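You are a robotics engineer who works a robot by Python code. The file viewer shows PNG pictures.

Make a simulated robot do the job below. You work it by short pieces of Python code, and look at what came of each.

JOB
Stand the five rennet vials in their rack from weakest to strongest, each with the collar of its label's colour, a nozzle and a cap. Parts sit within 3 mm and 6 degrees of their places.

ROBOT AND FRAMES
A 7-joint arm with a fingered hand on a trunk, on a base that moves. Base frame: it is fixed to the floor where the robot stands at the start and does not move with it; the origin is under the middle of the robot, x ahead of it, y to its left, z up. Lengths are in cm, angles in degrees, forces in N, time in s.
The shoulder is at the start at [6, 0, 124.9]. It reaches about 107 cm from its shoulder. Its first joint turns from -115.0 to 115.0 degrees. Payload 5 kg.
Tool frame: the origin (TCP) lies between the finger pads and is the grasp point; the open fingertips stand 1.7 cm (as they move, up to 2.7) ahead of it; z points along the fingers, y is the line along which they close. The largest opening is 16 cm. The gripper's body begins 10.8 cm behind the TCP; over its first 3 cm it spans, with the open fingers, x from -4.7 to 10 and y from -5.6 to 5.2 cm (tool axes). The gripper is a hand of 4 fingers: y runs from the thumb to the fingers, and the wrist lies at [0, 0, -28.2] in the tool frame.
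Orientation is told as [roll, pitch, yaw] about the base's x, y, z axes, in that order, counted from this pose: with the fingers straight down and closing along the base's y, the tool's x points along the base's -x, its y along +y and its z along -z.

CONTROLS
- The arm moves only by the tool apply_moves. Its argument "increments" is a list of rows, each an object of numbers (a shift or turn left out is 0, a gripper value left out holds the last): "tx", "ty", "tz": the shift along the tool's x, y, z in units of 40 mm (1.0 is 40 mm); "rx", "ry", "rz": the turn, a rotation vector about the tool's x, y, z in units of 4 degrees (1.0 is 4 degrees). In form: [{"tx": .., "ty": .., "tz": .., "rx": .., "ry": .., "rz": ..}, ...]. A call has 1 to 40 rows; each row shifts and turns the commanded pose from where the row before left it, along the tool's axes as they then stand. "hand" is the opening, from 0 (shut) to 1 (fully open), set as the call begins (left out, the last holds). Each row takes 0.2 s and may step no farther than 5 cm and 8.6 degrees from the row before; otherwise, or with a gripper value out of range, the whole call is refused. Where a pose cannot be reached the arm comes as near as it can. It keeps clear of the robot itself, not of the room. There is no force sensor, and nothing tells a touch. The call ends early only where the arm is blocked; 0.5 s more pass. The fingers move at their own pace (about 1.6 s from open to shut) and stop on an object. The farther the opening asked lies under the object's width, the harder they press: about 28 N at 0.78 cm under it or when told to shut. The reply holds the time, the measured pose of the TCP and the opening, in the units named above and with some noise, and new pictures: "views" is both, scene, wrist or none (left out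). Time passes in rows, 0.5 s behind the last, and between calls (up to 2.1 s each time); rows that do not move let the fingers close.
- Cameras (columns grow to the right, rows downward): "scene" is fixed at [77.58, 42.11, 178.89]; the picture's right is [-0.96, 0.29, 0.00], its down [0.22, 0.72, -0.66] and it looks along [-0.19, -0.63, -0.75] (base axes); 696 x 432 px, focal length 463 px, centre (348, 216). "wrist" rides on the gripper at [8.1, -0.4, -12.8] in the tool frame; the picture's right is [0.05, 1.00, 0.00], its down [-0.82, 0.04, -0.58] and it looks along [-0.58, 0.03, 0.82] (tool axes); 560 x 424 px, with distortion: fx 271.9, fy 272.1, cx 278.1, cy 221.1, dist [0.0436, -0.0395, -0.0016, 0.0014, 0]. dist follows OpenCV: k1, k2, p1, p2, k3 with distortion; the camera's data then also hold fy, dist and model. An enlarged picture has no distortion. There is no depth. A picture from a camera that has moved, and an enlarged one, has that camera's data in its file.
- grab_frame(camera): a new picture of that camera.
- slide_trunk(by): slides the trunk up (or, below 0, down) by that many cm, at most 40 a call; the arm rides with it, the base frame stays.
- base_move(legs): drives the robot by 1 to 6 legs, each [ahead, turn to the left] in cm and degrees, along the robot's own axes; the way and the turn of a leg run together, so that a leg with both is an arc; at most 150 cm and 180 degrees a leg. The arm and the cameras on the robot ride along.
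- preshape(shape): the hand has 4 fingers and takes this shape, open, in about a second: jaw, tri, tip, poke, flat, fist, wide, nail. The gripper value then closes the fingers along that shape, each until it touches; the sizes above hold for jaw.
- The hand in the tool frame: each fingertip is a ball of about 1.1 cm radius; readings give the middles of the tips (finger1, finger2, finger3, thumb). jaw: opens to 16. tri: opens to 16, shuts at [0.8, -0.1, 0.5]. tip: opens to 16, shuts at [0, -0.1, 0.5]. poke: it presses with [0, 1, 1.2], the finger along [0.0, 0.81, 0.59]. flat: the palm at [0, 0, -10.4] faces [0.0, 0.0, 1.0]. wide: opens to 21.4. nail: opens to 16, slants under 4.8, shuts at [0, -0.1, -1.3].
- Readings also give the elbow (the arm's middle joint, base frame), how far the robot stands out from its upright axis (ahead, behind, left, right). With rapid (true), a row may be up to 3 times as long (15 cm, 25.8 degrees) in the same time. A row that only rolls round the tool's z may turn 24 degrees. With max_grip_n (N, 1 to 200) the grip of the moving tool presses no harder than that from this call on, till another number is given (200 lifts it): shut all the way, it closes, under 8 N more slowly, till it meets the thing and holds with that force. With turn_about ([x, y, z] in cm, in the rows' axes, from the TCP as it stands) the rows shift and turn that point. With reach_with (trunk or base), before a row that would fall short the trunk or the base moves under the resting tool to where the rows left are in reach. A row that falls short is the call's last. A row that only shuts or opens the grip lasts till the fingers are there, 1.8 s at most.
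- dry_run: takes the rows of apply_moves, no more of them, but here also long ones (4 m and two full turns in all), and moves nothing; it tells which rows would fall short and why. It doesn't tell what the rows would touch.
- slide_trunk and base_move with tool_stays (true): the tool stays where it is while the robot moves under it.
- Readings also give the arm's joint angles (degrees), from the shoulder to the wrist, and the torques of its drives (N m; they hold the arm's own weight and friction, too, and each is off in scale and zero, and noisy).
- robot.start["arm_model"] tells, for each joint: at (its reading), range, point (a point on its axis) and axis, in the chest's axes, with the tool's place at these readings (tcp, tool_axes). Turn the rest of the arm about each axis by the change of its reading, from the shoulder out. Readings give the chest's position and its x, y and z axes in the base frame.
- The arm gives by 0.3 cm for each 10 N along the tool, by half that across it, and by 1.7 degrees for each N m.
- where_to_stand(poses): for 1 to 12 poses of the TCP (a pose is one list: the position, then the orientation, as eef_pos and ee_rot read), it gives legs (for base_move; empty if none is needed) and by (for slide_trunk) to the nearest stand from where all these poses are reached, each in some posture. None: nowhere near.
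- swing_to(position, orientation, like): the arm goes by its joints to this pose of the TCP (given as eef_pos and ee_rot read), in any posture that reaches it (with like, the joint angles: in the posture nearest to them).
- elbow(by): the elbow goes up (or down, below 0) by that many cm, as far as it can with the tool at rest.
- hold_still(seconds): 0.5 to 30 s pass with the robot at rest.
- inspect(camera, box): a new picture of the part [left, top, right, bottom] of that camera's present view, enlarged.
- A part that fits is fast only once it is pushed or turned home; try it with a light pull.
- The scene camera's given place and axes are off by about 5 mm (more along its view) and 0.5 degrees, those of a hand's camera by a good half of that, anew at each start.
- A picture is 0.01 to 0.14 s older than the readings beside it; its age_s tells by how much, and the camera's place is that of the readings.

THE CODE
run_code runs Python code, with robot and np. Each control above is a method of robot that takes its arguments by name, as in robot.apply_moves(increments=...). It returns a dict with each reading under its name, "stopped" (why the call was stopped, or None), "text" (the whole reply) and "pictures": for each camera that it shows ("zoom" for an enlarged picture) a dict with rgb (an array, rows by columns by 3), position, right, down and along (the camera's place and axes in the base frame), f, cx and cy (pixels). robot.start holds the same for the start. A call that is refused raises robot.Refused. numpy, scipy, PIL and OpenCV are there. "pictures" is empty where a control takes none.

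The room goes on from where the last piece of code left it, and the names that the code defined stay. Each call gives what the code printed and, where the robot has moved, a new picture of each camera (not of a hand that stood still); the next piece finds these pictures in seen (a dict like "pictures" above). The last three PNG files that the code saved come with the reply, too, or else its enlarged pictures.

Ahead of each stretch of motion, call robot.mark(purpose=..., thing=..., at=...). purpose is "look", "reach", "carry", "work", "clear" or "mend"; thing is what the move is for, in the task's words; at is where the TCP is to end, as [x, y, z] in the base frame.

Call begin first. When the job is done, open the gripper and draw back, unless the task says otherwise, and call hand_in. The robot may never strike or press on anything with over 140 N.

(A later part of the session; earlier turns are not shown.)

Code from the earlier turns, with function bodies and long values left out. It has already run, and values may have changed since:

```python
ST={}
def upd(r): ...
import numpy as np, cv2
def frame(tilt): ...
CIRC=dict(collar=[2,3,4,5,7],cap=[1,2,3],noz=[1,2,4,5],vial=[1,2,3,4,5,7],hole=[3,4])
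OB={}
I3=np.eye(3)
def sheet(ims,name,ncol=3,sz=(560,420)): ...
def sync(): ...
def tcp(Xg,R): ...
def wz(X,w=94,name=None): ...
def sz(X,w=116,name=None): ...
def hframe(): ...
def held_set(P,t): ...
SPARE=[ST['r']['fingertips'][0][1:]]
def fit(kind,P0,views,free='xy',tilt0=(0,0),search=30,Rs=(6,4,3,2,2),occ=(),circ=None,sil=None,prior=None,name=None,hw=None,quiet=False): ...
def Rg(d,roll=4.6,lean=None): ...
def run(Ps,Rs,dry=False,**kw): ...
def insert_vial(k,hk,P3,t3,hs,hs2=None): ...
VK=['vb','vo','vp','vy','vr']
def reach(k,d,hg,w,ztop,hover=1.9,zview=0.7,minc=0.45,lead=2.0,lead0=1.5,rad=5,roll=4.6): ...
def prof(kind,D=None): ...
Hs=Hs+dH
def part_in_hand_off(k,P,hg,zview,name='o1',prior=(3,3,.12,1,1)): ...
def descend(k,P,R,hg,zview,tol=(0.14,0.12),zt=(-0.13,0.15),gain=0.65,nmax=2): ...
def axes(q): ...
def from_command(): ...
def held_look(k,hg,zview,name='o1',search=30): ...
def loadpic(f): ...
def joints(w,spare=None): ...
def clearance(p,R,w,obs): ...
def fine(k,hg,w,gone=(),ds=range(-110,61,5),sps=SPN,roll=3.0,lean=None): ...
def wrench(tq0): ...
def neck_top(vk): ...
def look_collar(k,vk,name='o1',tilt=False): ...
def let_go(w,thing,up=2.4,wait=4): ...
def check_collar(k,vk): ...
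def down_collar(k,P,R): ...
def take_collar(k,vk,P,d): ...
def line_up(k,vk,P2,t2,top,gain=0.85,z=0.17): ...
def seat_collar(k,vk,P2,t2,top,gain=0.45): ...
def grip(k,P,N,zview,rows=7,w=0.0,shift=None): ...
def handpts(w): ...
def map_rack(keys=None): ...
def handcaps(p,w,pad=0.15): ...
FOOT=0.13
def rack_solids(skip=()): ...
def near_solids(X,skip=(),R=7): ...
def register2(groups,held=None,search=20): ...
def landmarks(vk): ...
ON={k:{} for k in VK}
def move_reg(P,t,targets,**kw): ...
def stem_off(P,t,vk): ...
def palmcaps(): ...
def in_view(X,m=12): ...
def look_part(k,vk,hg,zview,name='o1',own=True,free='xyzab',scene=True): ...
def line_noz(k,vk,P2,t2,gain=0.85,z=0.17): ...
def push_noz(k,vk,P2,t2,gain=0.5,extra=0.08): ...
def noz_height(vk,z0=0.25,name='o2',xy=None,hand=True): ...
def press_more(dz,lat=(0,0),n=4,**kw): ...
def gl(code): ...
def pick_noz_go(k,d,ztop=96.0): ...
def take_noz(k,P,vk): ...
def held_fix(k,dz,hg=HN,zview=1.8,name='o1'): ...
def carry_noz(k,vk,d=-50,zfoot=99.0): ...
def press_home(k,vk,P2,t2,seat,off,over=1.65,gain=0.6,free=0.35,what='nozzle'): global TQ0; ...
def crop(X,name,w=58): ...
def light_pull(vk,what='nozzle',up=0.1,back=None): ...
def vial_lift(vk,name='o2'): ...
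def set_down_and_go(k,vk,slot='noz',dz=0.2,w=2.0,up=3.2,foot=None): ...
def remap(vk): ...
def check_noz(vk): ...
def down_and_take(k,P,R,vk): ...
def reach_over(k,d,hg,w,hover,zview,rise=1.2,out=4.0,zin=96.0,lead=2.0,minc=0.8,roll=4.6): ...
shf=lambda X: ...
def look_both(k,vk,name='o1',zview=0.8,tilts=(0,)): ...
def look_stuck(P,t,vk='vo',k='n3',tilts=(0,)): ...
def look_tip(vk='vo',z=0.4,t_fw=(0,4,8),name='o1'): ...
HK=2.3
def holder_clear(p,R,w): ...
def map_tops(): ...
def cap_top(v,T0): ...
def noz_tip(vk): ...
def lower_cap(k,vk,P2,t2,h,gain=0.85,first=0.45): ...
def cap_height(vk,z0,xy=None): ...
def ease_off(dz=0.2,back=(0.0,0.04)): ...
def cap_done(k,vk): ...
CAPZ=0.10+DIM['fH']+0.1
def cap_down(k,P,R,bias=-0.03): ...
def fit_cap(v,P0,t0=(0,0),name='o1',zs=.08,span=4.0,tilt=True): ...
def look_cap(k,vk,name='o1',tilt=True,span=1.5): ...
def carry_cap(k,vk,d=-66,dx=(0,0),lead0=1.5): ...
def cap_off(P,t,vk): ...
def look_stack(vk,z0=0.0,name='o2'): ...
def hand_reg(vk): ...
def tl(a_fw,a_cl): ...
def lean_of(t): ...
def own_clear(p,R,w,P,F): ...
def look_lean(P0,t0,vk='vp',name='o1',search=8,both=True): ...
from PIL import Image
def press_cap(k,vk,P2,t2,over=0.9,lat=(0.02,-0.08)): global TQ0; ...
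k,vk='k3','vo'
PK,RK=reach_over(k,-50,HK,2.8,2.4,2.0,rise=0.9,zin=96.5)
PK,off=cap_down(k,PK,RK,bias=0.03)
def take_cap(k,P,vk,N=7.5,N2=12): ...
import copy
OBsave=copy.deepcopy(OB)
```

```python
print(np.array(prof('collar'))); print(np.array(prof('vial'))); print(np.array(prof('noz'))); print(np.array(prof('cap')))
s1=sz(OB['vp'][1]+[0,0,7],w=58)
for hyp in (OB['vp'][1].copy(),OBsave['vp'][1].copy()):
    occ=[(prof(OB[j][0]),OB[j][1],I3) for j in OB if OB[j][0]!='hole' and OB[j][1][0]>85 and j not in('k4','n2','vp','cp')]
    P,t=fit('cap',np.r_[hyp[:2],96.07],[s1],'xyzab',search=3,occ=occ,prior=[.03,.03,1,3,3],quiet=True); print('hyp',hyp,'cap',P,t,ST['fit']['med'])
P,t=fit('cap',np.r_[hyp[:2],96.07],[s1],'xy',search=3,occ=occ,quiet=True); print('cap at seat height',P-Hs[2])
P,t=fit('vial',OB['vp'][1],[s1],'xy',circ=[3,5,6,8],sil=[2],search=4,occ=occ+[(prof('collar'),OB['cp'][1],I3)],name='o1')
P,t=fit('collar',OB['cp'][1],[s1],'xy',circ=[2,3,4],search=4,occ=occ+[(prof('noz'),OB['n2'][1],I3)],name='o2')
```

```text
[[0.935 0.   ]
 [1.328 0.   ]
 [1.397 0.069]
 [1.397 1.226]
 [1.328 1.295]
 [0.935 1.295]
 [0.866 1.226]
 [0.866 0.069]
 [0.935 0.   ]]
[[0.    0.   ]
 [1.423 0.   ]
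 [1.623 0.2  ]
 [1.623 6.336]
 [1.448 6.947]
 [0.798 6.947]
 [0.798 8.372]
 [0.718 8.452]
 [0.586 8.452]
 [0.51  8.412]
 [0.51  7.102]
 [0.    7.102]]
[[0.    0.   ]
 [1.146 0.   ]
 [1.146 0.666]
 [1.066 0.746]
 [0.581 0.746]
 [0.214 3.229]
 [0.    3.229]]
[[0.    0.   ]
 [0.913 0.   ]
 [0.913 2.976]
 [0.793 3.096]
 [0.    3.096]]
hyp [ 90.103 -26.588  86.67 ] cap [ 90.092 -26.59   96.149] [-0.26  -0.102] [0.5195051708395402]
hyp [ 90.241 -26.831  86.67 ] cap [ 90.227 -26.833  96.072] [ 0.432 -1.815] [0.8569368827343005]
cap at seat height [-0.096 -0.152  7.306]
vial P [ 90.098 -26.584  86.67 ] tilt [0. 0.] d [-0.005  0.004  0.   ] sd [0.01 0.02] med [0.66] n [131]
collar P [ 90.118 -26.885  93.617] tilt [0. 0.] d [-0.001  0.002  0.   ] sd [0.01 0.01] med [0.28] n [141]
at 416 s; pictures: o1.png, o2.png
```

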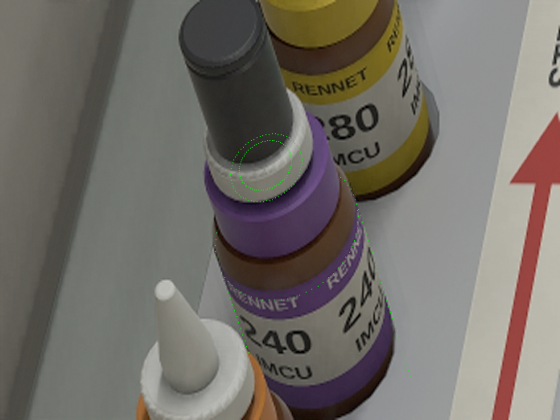

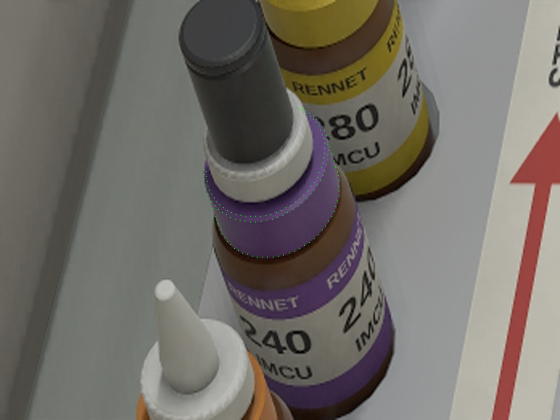

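```python
def layers(vk,show=None):
    i=VK.index(vk); c='c'+vk[1]; sv=sz(np.r_[Hs[i][:2],94.5],w=58); own=(vk,c,ON[vk]['noz'],ON[vk].get('cap'))
    occ=[(prof(OB[j][0]),OB[j][1],I3) for j in OB if OB[j][0]!='hole' and OB[j][1][0]>85 and j not in own]
    xy=OB[c][1][:2]; out={}; ims=[]
    oc=(prof('collar'),OB[c][1],I3); on=(prof('noz'),np.r_[xy,95.25],I3); ok=[(prof('cap'),np.r_[xy,96.07],I3)] if ON[vk].get('cap') else []
    P,_=fit('vial',np.r_[xy,86.67],[sv],'xy',circ=[3],sil=[2],search=4,occ=occ+[oc,on]+ok,quiet=True); out['vial']=P; m=[ST['fit']['med'][0]]; ims+=ST['ims']
    P,_=fit('collar',OB[c][1],[sv],'xy',circ=[2,3,4],search=4,occ=occ+[on]+ok,quiet=True); out['collar']=P; m+=ST['fit']['med']; ims+=ST['ims']
    P,_=fit('noz',np.r_[xy,95.25],[sv],'xy',circ=[1,2,3] if ok else CIRC['noz'],sil=[1] if ok else None,search=4,occ=occ+ok,quiet=True); out['noz']=P; m+=ST['fit']['med']; ims+=ST['ims']
    if ok:
        P,_=fit('cap',np.r_[xy,96.07],[sv],'xy',search=4,occ=occ,quiet=True); out['cap']=P; m+=ST['fit']['med']; ims+=ST['ims']
    print(vk,{a:(b-Hs[i])[:2].round(2).tolist() for a,b in out.items()},np.round(m,2))
    if show: sheet(ims,show,2)
    return out
LY={j:layers(j,'o1' if j=='vp' else 'o2' if j=='vo' else None) for j in VK}
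```

```text
vb {'vial': [0.08, -0.05], 'collar': [0.08, -0.02], 'noz': [0.05, -0.06]} [0.39 0.26 1.02]
vo {'vial': [0.04, -0.13], 'collar': [0.13, -0.17], 'noz': [0.02, -0.11]} [0.37 0.2  0.64]
vp {'vial': [-0.09, -0.12], 'collar': [-0.12, -0.18], 'noz': [-0.1, -0.08], 'cap': [-0.1, -0.14]} [0.21 0.32 0.56 0.59]
vy {'vial': [0.11, 0.06], 'collar': [0.03, 0.14], 'noz': [0.09, 0.12], 'cap': [0.09, 0.06]} [0.49 0.22 0.51 0.67]
vr {'vial': [0.03, 0.14], 'collar': [0.01, 0.19], 'noz': [0.03, 0.2], 'cap': [0.03, 0.15]} [0.27 0.25 0.53 0.65]
at 416 s; pictures: o2.png, o1.png
```

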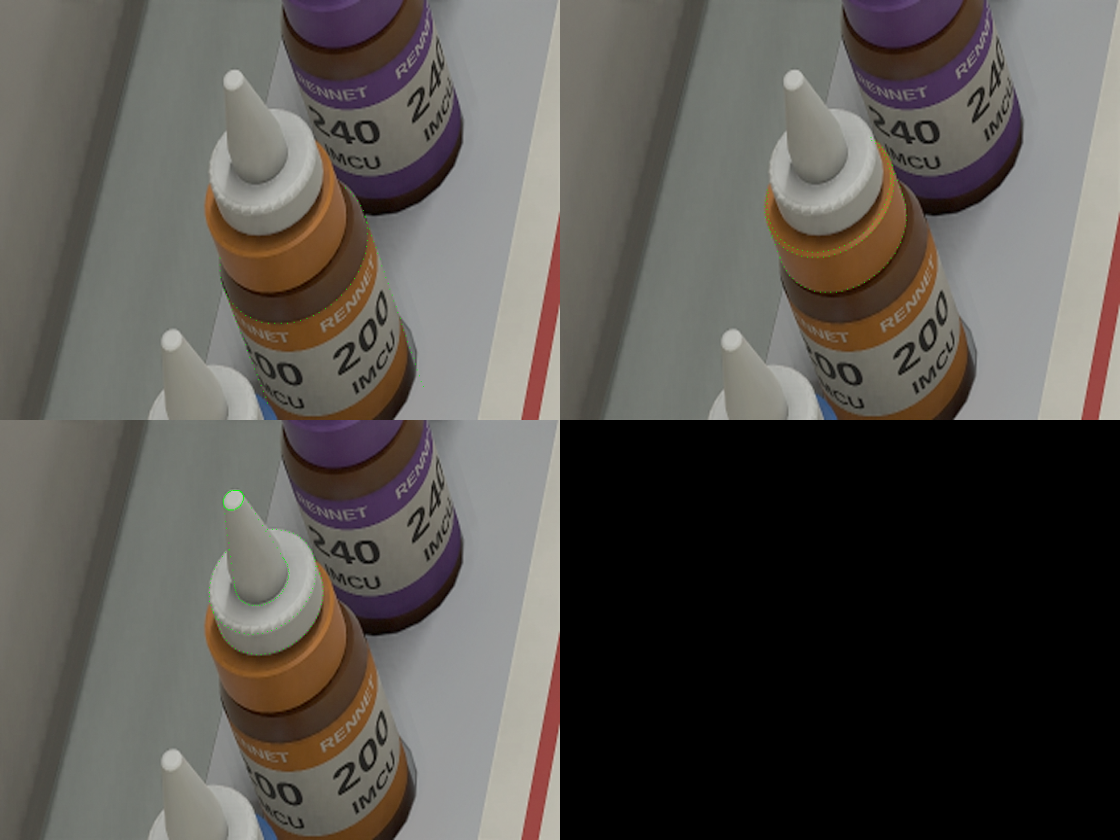

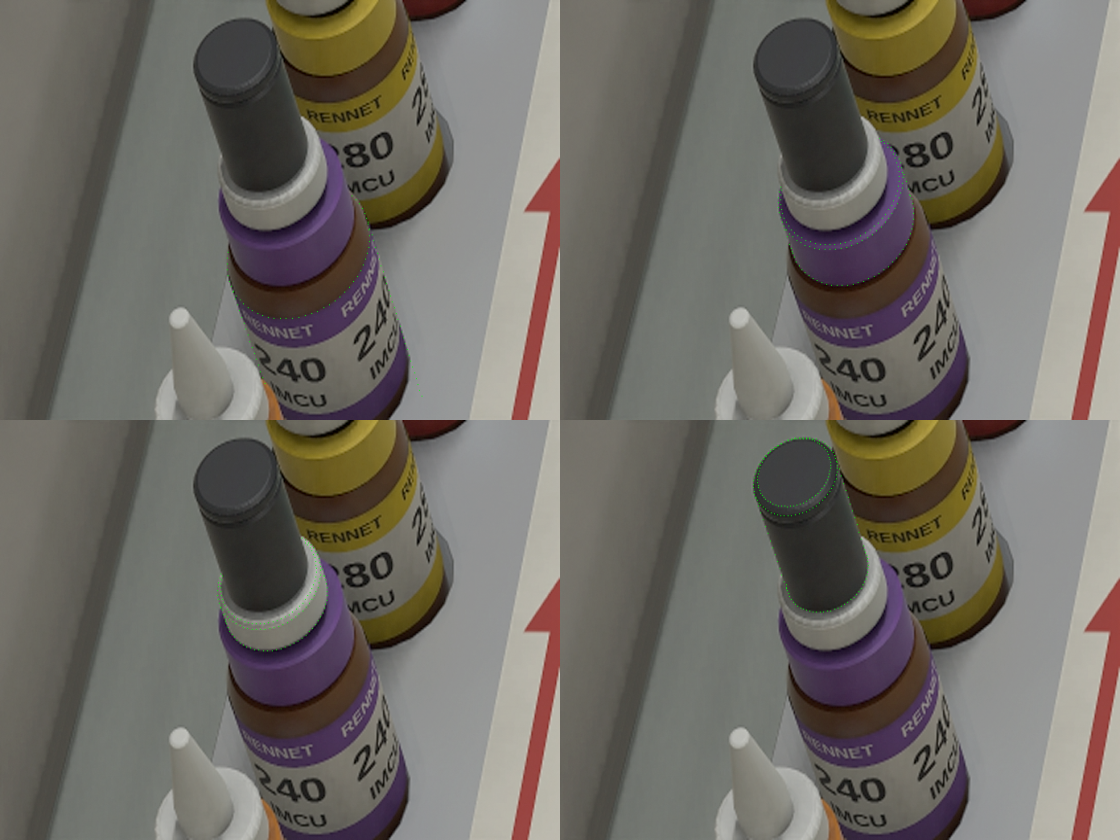

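```python
def set_stack(vk,o):
    OB[vk][1]=o['vial'].copy(); OB['c'+vk[1]][1]=o['collar'].copy()
    OB[ON[vk]['noz']][1]=neck_top(vk)+[0,0,FOOT]
    if ON[vk].get('cap'): OB[ON[vk]['cap']][1]=neck_top(vk)+[0,0,CAPZ]
for j in VK: set_stack(j,LY[j])
def remap(vk):
    try: set_stack(vk,layers(vk))
    except RuntimeError: print('hidden')
k,vk='k3','vo'
P2,t2=carry_cap(k,vk,d=-61,dx=(-0.1,0.05),lead0=4.5)
```

```text
clear hand (2.23, 'n3', 62) part (2.85, 'n2')
21 every row is in reach
n 21 err [-0.227  0.181 -0.145] [ 0.145 -0.176  0.352] w 1.07 q [-6.5, 75.4, -46.8, 36.7, 2.4, 73.5, 117.0]
reg [ 0.03 -0.06  0.02  0.04  0.05  0.04] [(148, 0.25), (330, 0.29), (317, 0.33), (284, 0.26)]
top 25.0 0.5 lean [-0.5 -0.4] [(np.float64(22.3), -0.75, 0.25), (np.float64(21.9), -0.5, 0.0), (np.float64(21.8), -0.75, 0.5)]
cap foot - nozzle axis [-0.3    0.095] above tip 0.74 above seat 3.13 top - axis [-0.296  0.127] in tool [ 0.068 -0.045  0.683]
at 420 s; pictures: scene, wrist, o1.png
```

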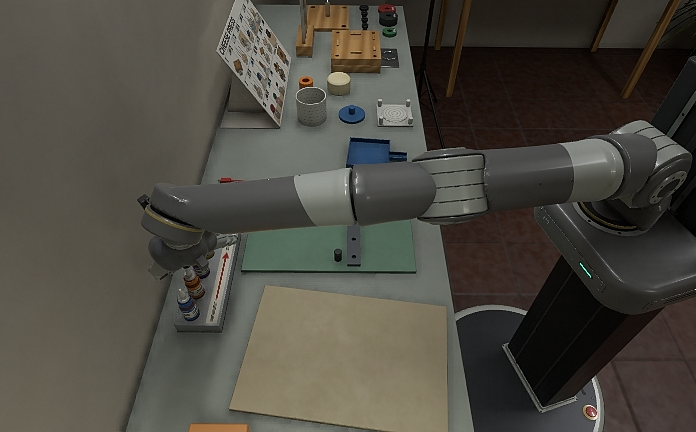

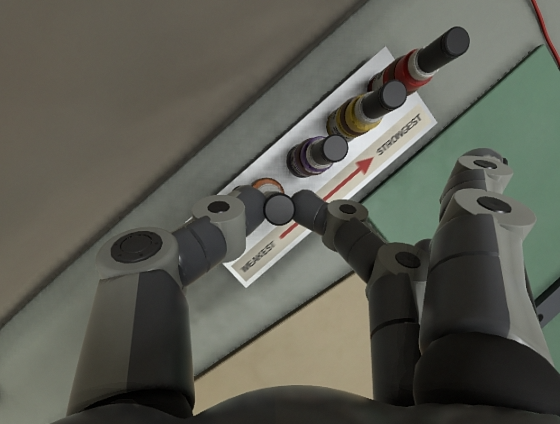

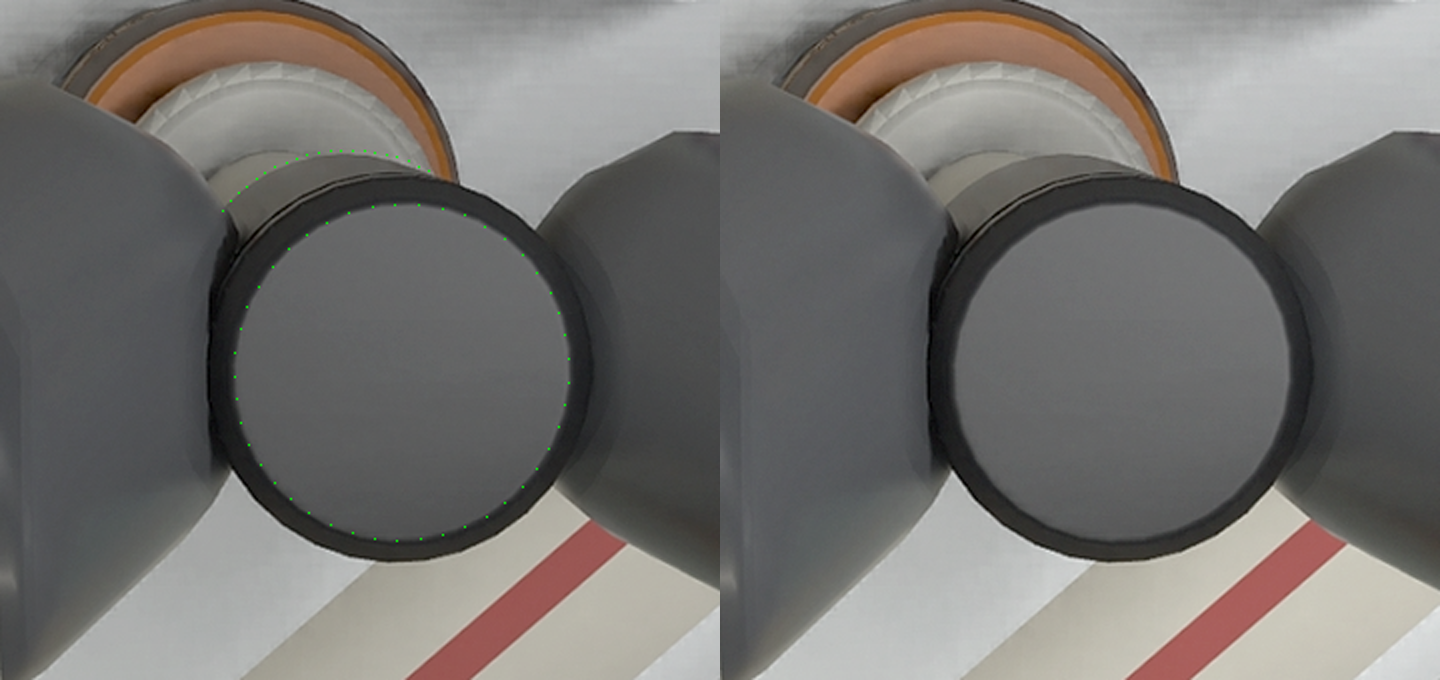

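```python
P2,t2=lower_cap(k,vk,P2,t2,1.0,gain=0.9,first=0.6)
crop(OB[vk][1]+[0,0,9],'a')
```

```text
n 6 err [0.092 0.084 0.061] [ 0.122  0.538 -0.002] w 1.07 q [-5.1, 78.2, -46.6, 33.0, 2.3, 74.5, 117.8]
tq [0.61, -43.43, -7.98, -8.67, -0.63, -0.32, 0.04]
reg [-0.   -0.04  0.    0.07 -0.01  0.02] [(145, 0.25), (333, 0.26), (319, 0.41), (267, 0.28)]
top 25.0 0.36 lean [-0.  -0.4] [(np.float64(21.1), 0.25, -0.25), (np.float64(20.9), 0.25, 0.0), (np.float64(20.6), 0.25, -0.5)]
cap foot - nozzle axis [0.086 0.129] above tip -1.28 above seat 1.11 top - axis [0.106 0.141] in tool [ 0.089 -0.045  0.647]
at 422 s; pictures: scene, wrist, o1.png, a.png
```

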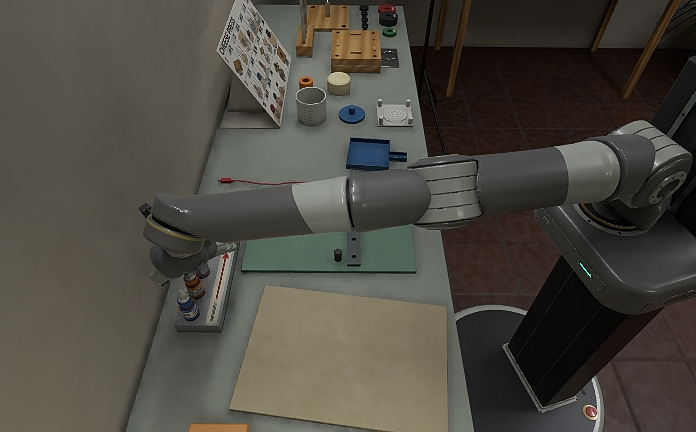

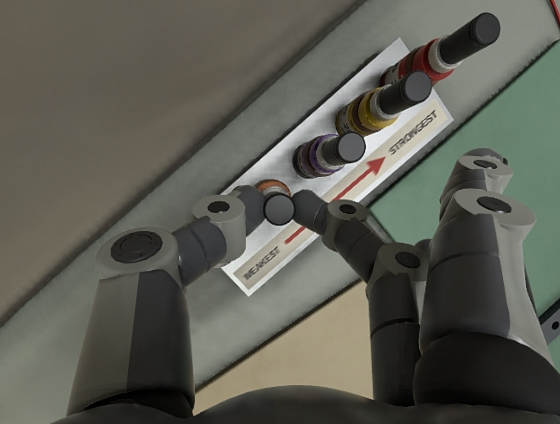

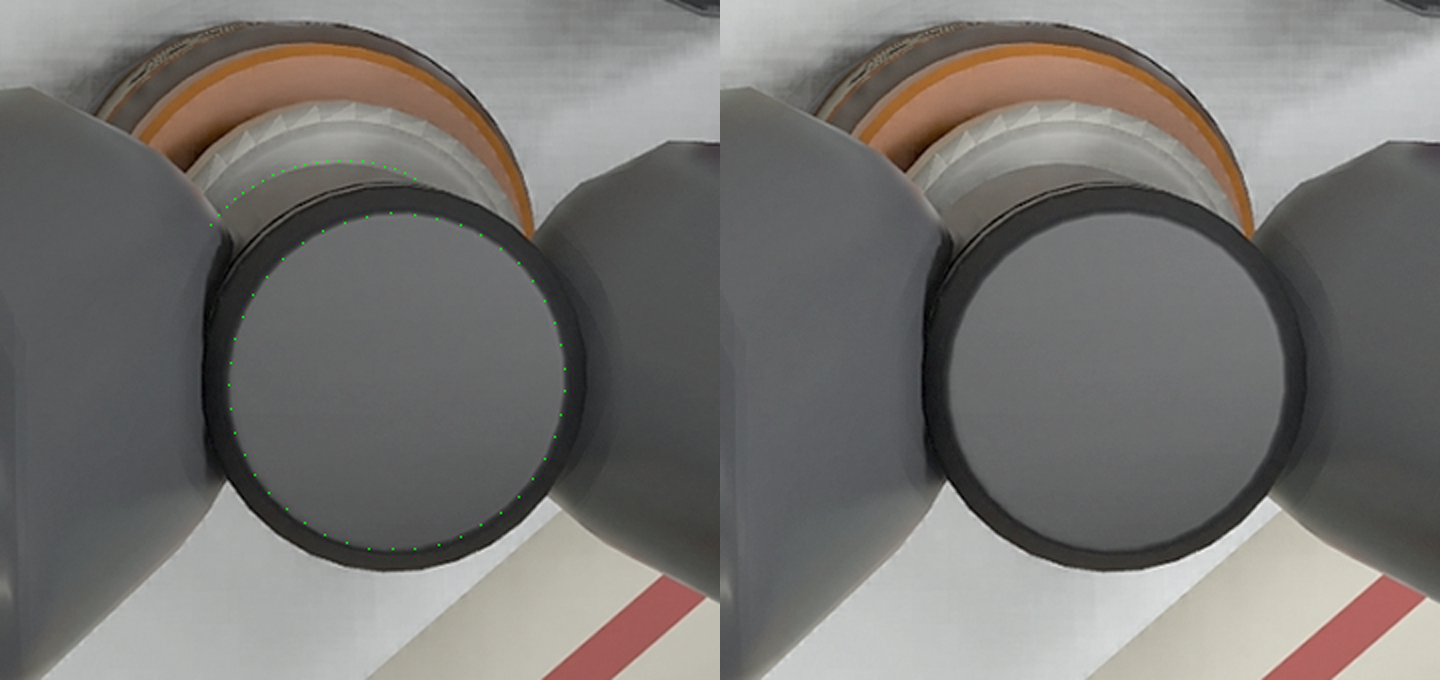

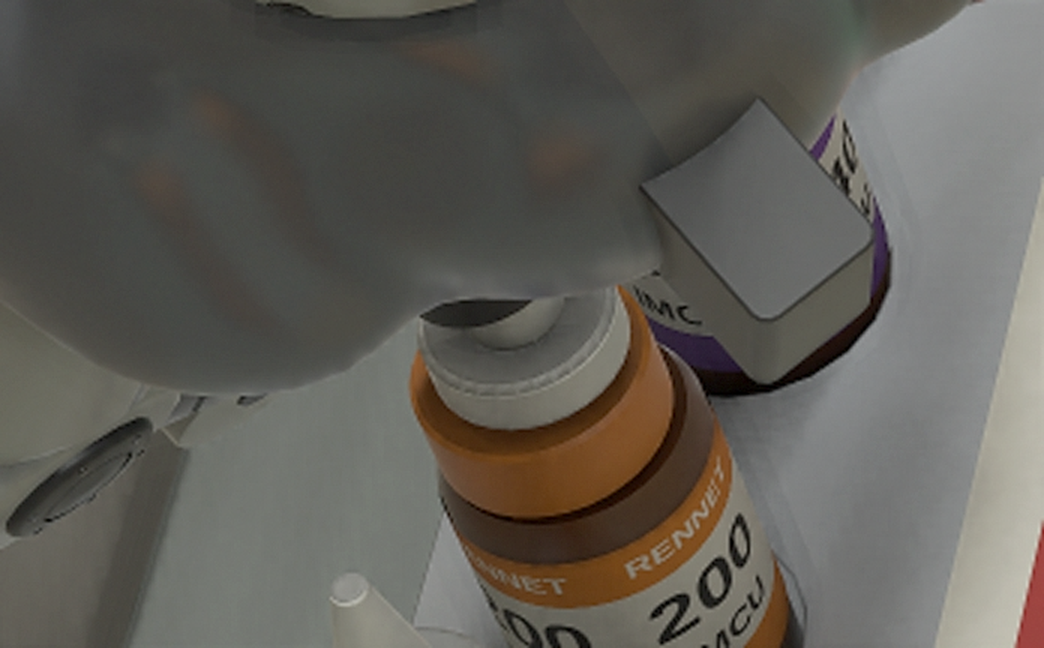

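```python
P2,t2=lower_cap(k,vk,P2,t2,0.3,gain=0.95,first=0.2)
crop(OB[vk][1]+[0,0,9],'a')
```

```text
n 3 err [-0.08  -0.191 -0.11 ] [ 0.064 -0.037  0.182] w 1.07 q [-5.1, 78.6, -46.3, 33.6, 2.7, 73.2, 118.1]
tq [1.06, -43.88, -8.21, -10.19, -0.47, -0.35, -0.07]
reg [-0.08 -0.01 -0.    0.03 -0.03  0.13] [(103, 1.0), (333, 0.3), (321, 0.4), (251, 0.34)]
top 25.0 0.3 lean [-1.6  0.4] [(np.float64(21.6), -1.0, -1.5), (np.float64(21.6), -1.0, 0.25), (np.float64(21.4), -1.0, 0.0)]
cap foot - nozzle axis [ 0.052 -0.176] above tip -2.17 above seat 0.22 top - axis [-0.012 -0.113] in tool [ 0.128 -0.06   0.637]
at 423 s; pictures: scene, wrist, o1.png, a.png
```

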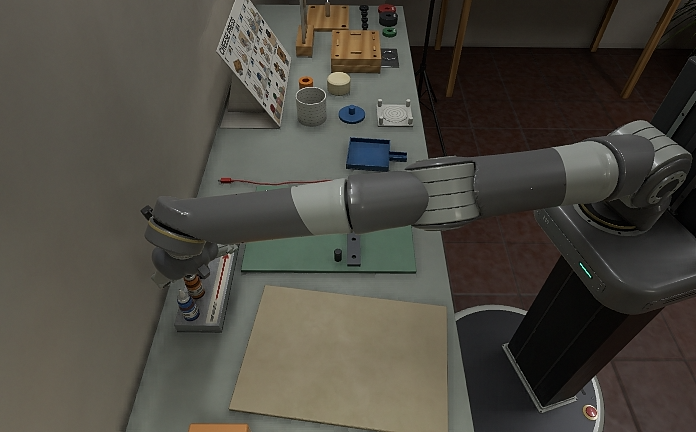

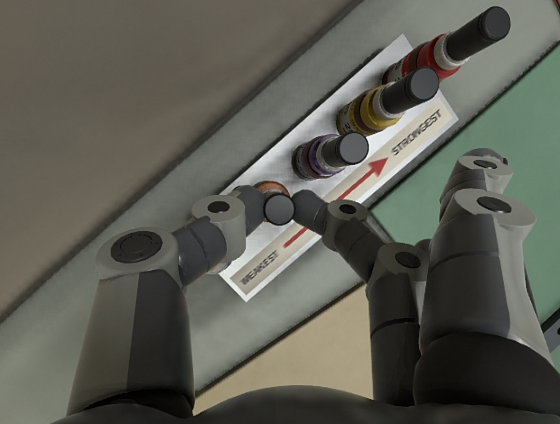

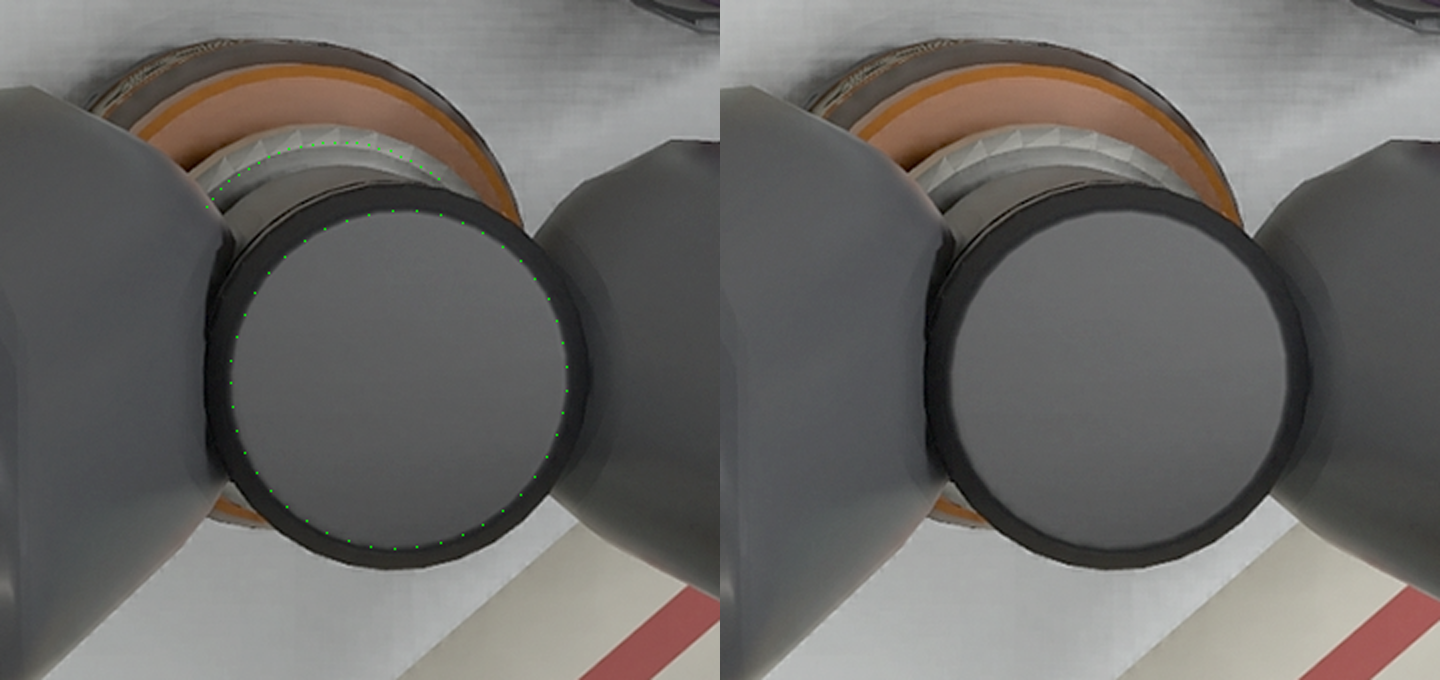

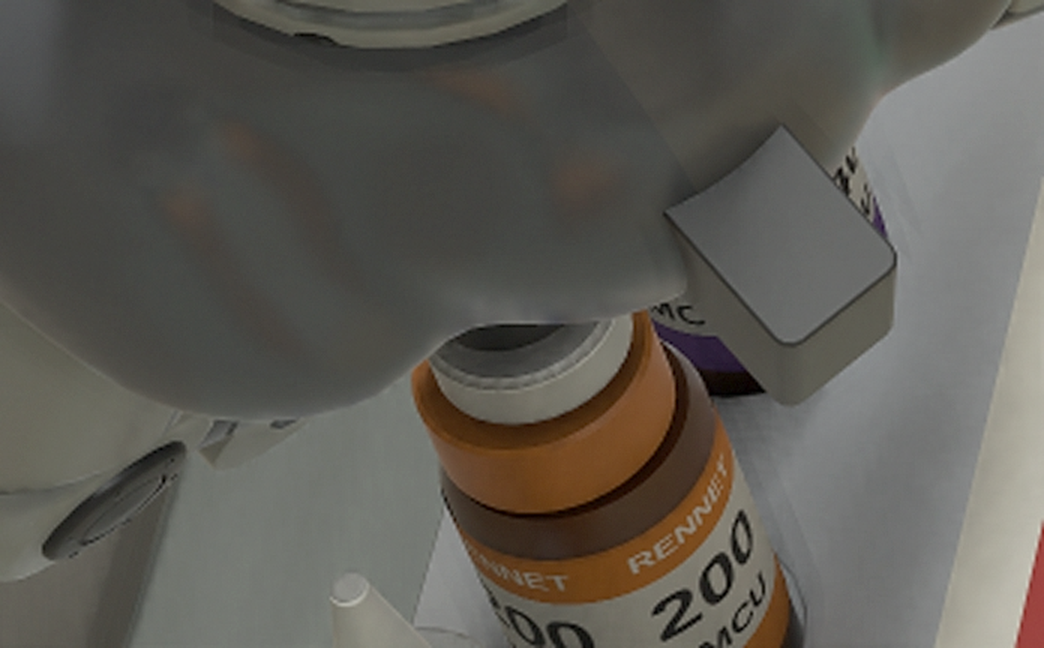

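```python
top=(P2+frame(t2)[:,2]*3.1-noz_tip(vk))[:2]
P2=np.r_[noz_tip(vk)[:2]+top*1.4,P2[2]]; t2=np.zeros(2)
print(cap_off(P2,t2,vk), ST['r']['fingertips'])
P2,t2,F=press_cap(k,vk,P2,t2,over=0.85)
```

```text
[-0.016 -0.158] [[3.09, 10.15, 0.27], [-0.02, 1.51, 0.72], [-3.0, 9.87, 0.36], [-0.01, -1.89, 0.4]]
n 4 err [-0.002  0.096  0.603] [-0.279 -0.334  0.056] w 1.14 q [-5.5, 78.8, -46.2, 34.2, 2.9, 72.1, 118.8]
force [-1.07 10.57  3.57  4.05  1.05  0.69 -0.04] 12.5 above nominal seat [ 0.02  0.02 -0.25] w 1.14 [[3.09, 10.15, 0.27], [-0.03, 1.51, 0.67], [-3.0, 9.87, 0.36], [-0.01, -1.89, 0.4]]
reg [-0.08  0.05 -0.06  0.02 -0.03  0.13] [(131, 1.21), (15, 0.45), (331, 0.43), (316, 0.39), (234, 0.32)]
top 25.0 0.3 lean [-0. -0.] []
cap foot - nozzle axis [-0.019  0.049] above tip -2.38 above seat 0.01 top - axis [-0.019  0.049] in tool [ 0.172 -0.028  0.452]
at 424 s; pictures: scene, wrist, o1.png, a.png
```

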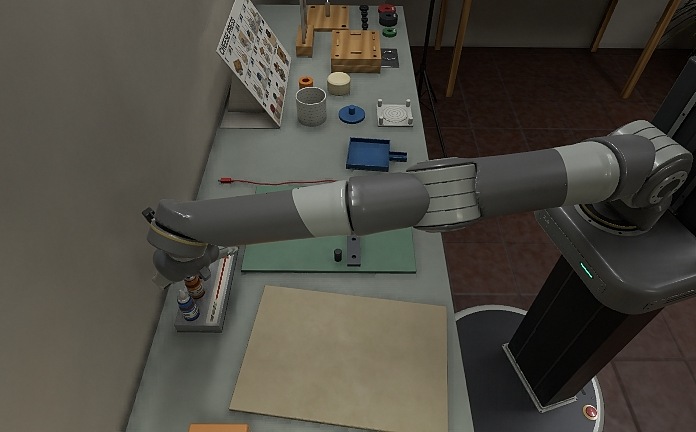

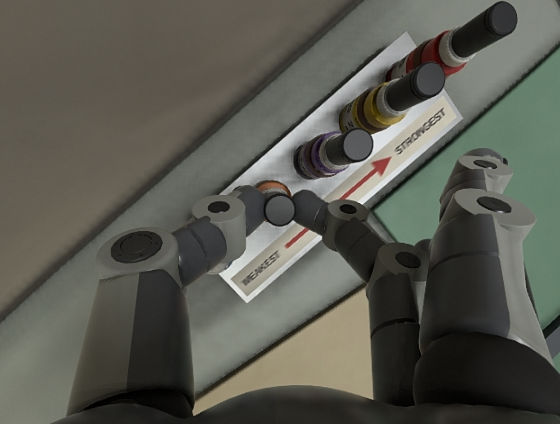

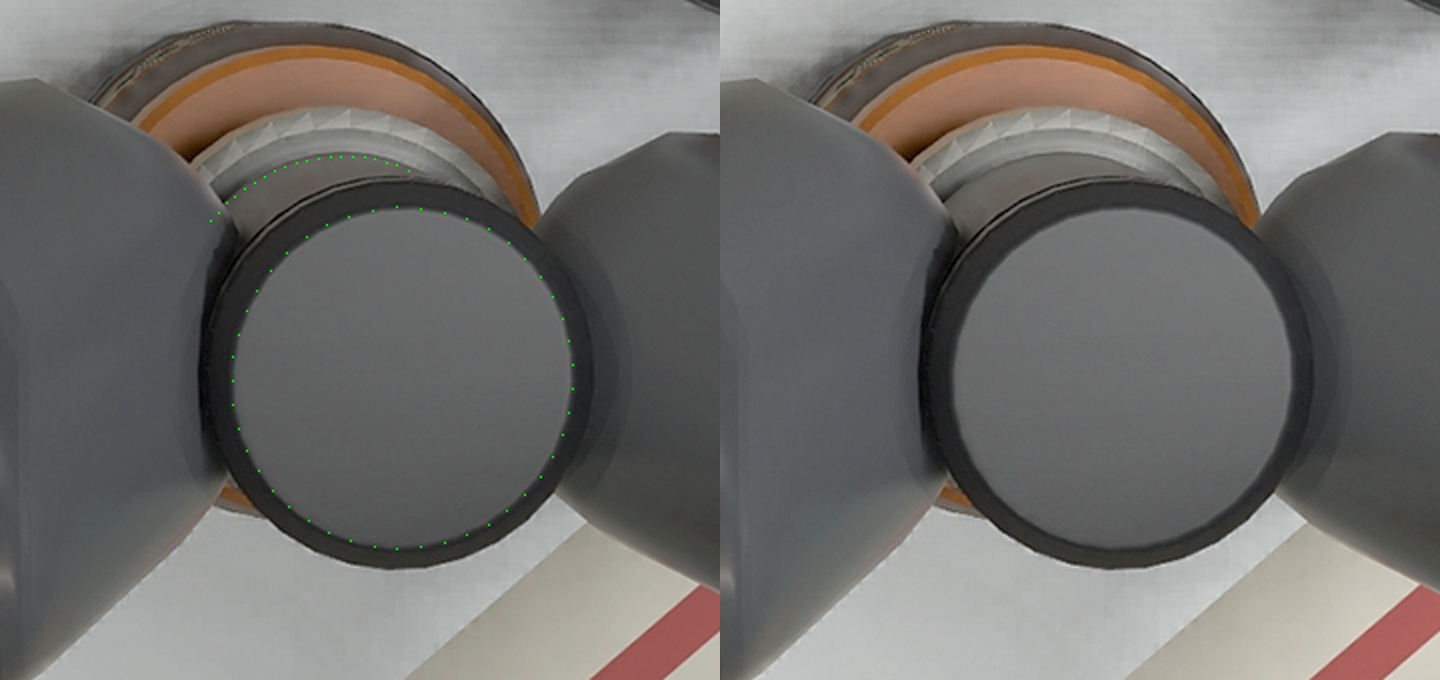

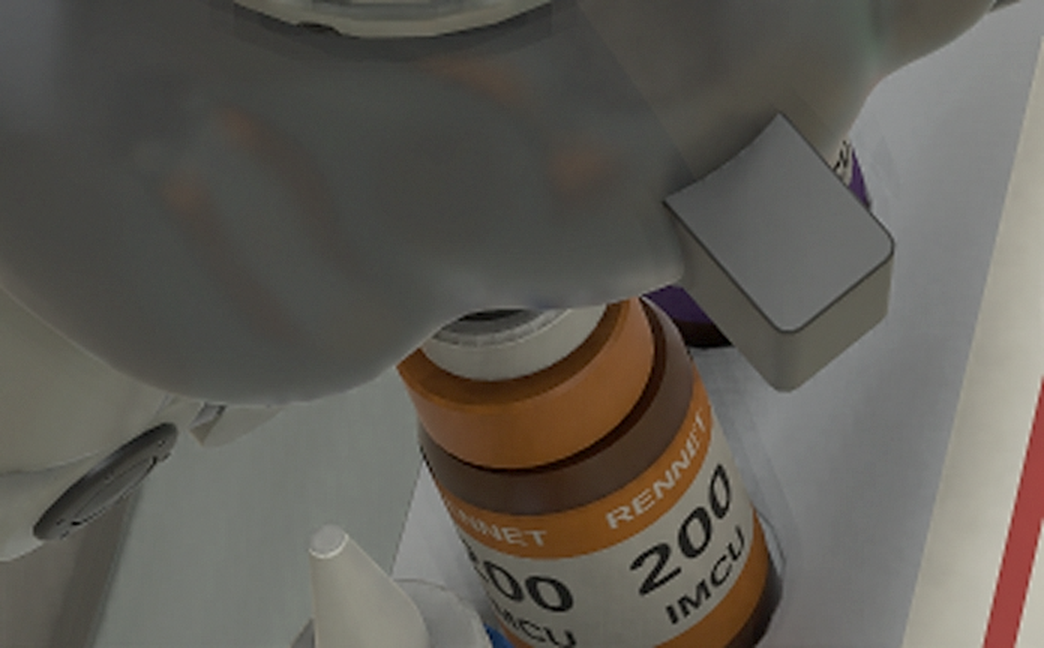

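```python
light_pull(vk,what='cap',up=0.2,back=np.array([0,0.05]))
print('tcp - seat',(np.array(ST['r']['eef_pos'])-ST['seatp']).round(2))
print(vial_lift(vk)); crop(OB[vk][1]+[0,0,8],'a')
v=wz(neck_top(vk)+[0,0,2.5]); Image.fromarray(v['rgb']).save('o2.png')
```

```text
n 3 err [-0.002  0.163 -0.067] [ 0.171 -0.037 -0.051] w 1.14 q [-5.8, 78.0, -46.2, 35.4, 3.0, 71.8, 118.5]
torque change [ 0.53  0.5  -0.02 -0.01 -0.24 -0.06 -0.03] [-0.03, 1.51, 0.67] [-0.01, -1.89, 0.4]
tcp - seat [ 0.07 -0.03  0.18]
  collar moved [-0.03 -0.01  0.15] [0.62] [44]
  collar moved [-0.03 -0.01  0.15] [0.63] [45]
  collar moved [0.  0.  0.3] [1.17] [33]
[-0.029 -0.007  0.145]
at 425 s; pictures: scene, wrist, a.png, o2.png
```

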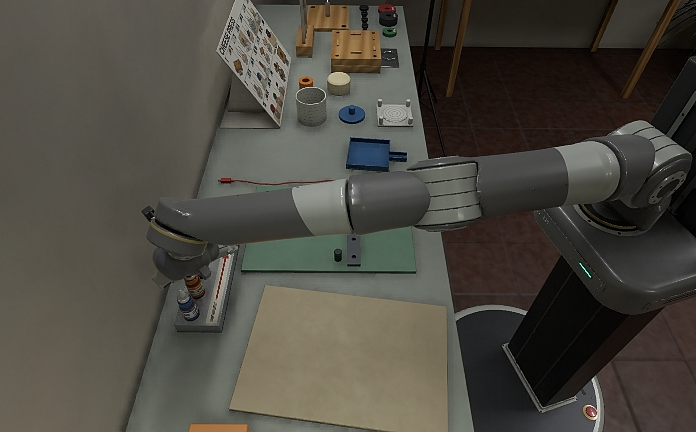

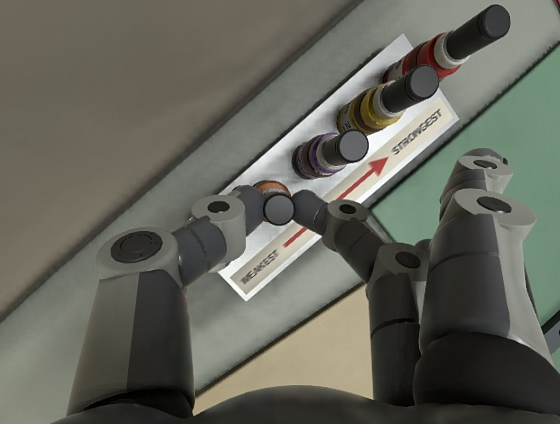

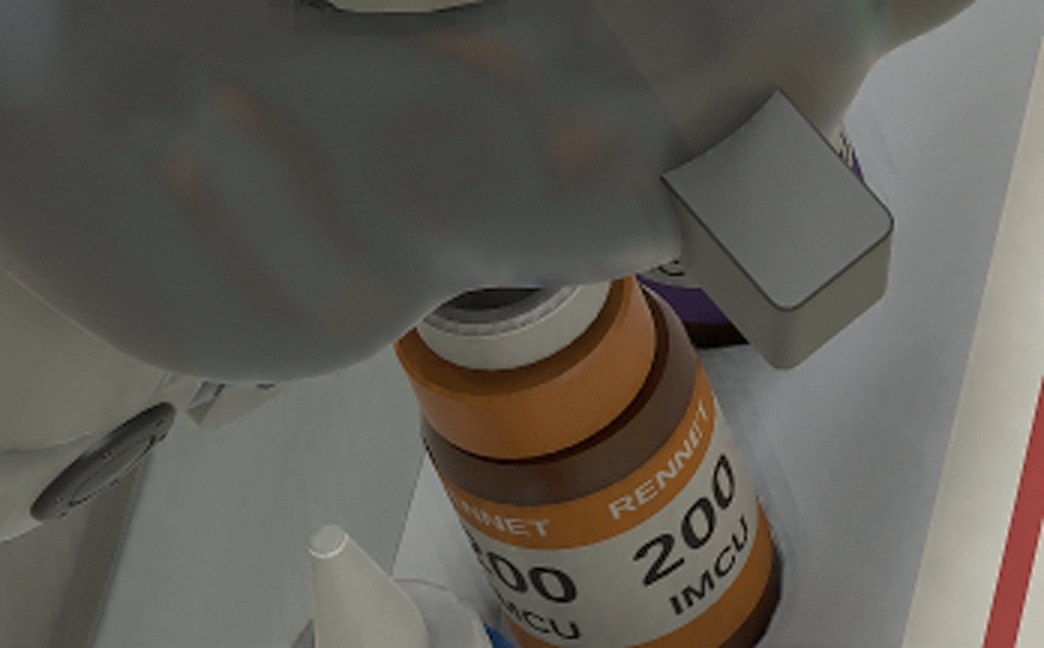

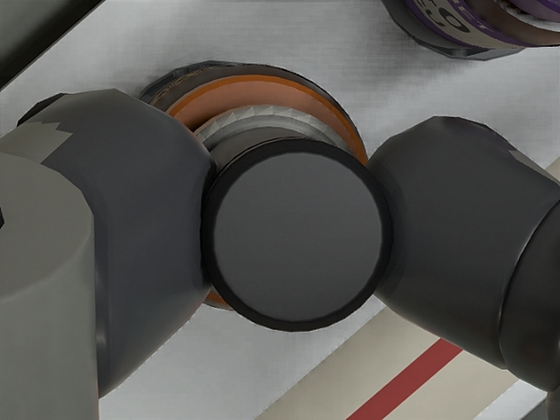

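```python
from_command(); run(np.array([ST['p']+[0,0,-0.22]]),[ST['R']],quiet=True)
cap_done(k,vk)
```

```text
n 8 err [-0.154 -0.016  0.022] [-0.016  0.054  0.039] w 2.8 q [-5.8, 75.8, -46.7, 34.8, 1.7, 74.9, 116.6]
vo {'vial': [-0.02, -0.12], 'collar': [0.06, -0.15], 'noz': [0.12, -0.28], 'cap': [0.06, 0.03]} [0.32 0.24 0.94 0.91]
scene: cap - seat [-0.   -0.    0.01] tilt [ 0.  -0.2] [0.16] [56]
at 429 s; pictures: scene, wrist, a.png
```

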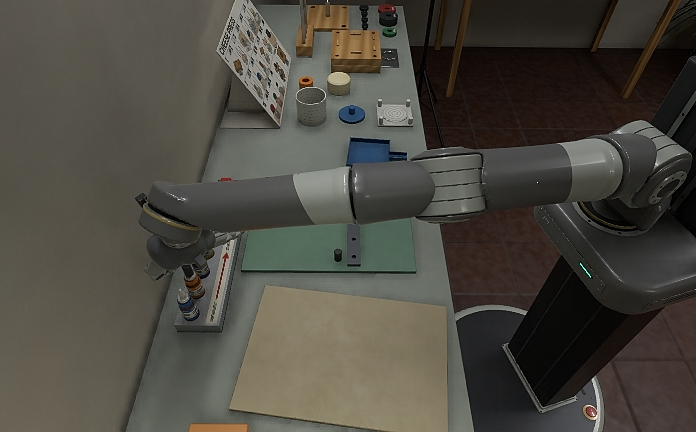

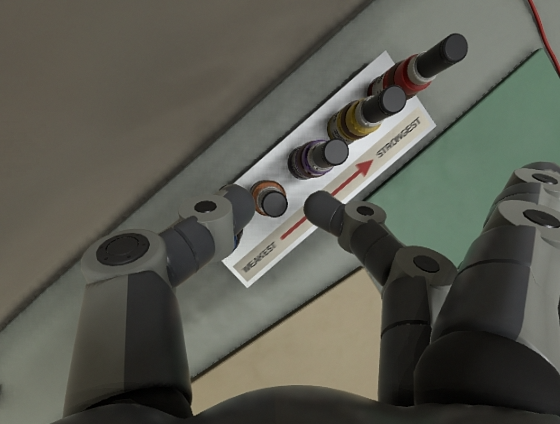

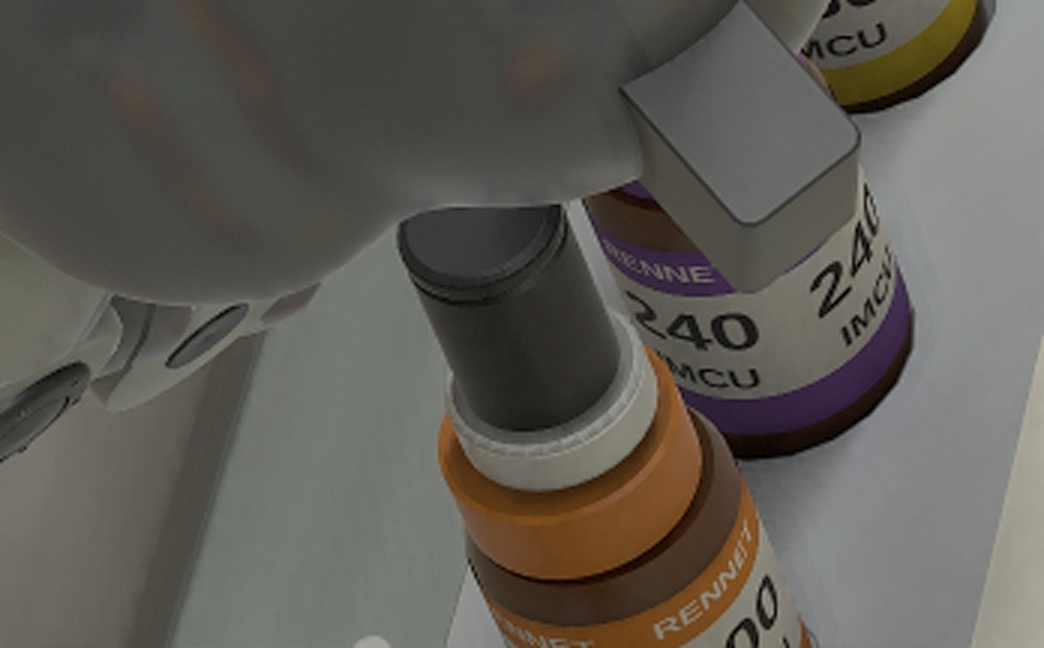

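```python
k,vk='k1','vb'
SPARE[0]=(12.2,-1.25)
for d in (-60,-54,-48,-45,-40,-35):
    R=Rg(d,4.6); p=tcp(OB[k][1]+[0,0,HK],R)
    try: print(d,holder_clear(p,R,2.8), clearance(p,R,2.8,OB))
    except Exception as e: print(d,e)
```

```text
-60 (np.float64(0.43), np.float64(0.32)) (0.44, 'k1')
-54 (np.float64(0.53), np.float64(0.32)) (0.44, 'k1')
-48 (np.float64(0.68), np.float64(0.32)) (0.44, 'k1')
-45 (np.float64(0.75), np.float64(0.32)) (0.44, 'k1')
-40 (np.float64(0.86), np.float64(0.32)) (0.44, 'k1')
-35 (np.float64(1.0), np.float64(0.32)) (0.44, 'k1')
at 429 s; pictures: none, as the robot has not moved
```

```python
PK,RK=reach_over(k,-45,HK,2.8,2.4,2.0,rise=0.9,zin=96.5)
```

```text
clear (1.1, 'k1', 41)
14 every row is in reach
n 14 err [ 0.134  0.241 -0.33 ] [-0.208 -0.265 -0.408] w 2.81 q [-8.8, 40.9, -27.2, 126.5, 21.3, -5.5, 106.3]
cap P [ 58.775 -22.491  87.045] tilt [0. 0.] d [ 0.053 -0.035  0.042] sd [0.01 0.01 0.06] med [0.31] n [180]
off [ 0.137  0.249 -2.03 ]
at 432 s; pictures: scene, wrist, o1.png
```

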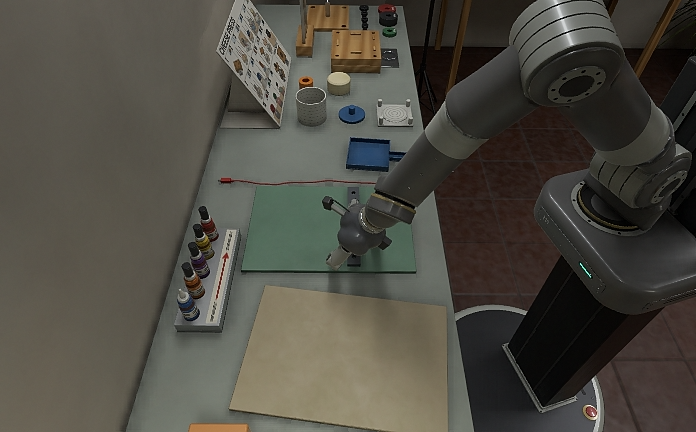

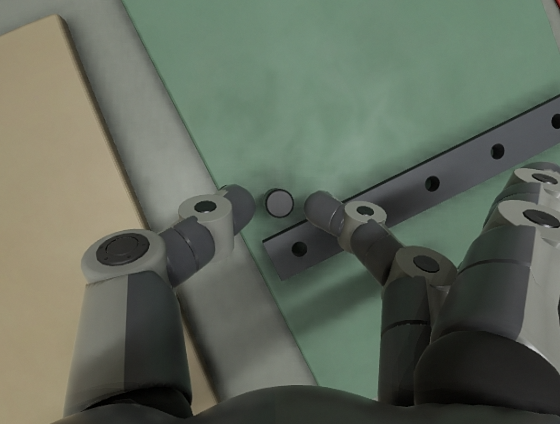

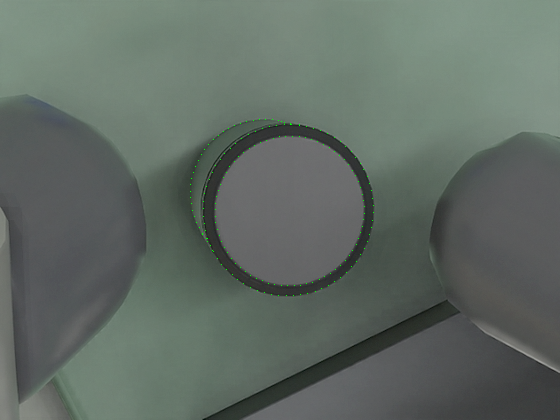

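```python
PK,off=cap_down(k,PK,RK,bias=0.03)
print(off)
```

```text
n 4 err [ 0.016 -0.059  0.148] [-0.083 -0.132  0.043] w 2.81 q [-6.0, 43.2, -24.5, 125.7, 21.5, -8.2, 106.8]
cap P [ 58.724 -22.46   87.08 ] tilt [0. 0.] d [-0.051  0.032  0.077] sd [0.01 0.01 0.06] med [0.44] n [181]
off [-0.113  0.013 -0.149]
[-0.113  0.013 -0.149]
at 433 s; pictures: scene, wrist, o1.png
```

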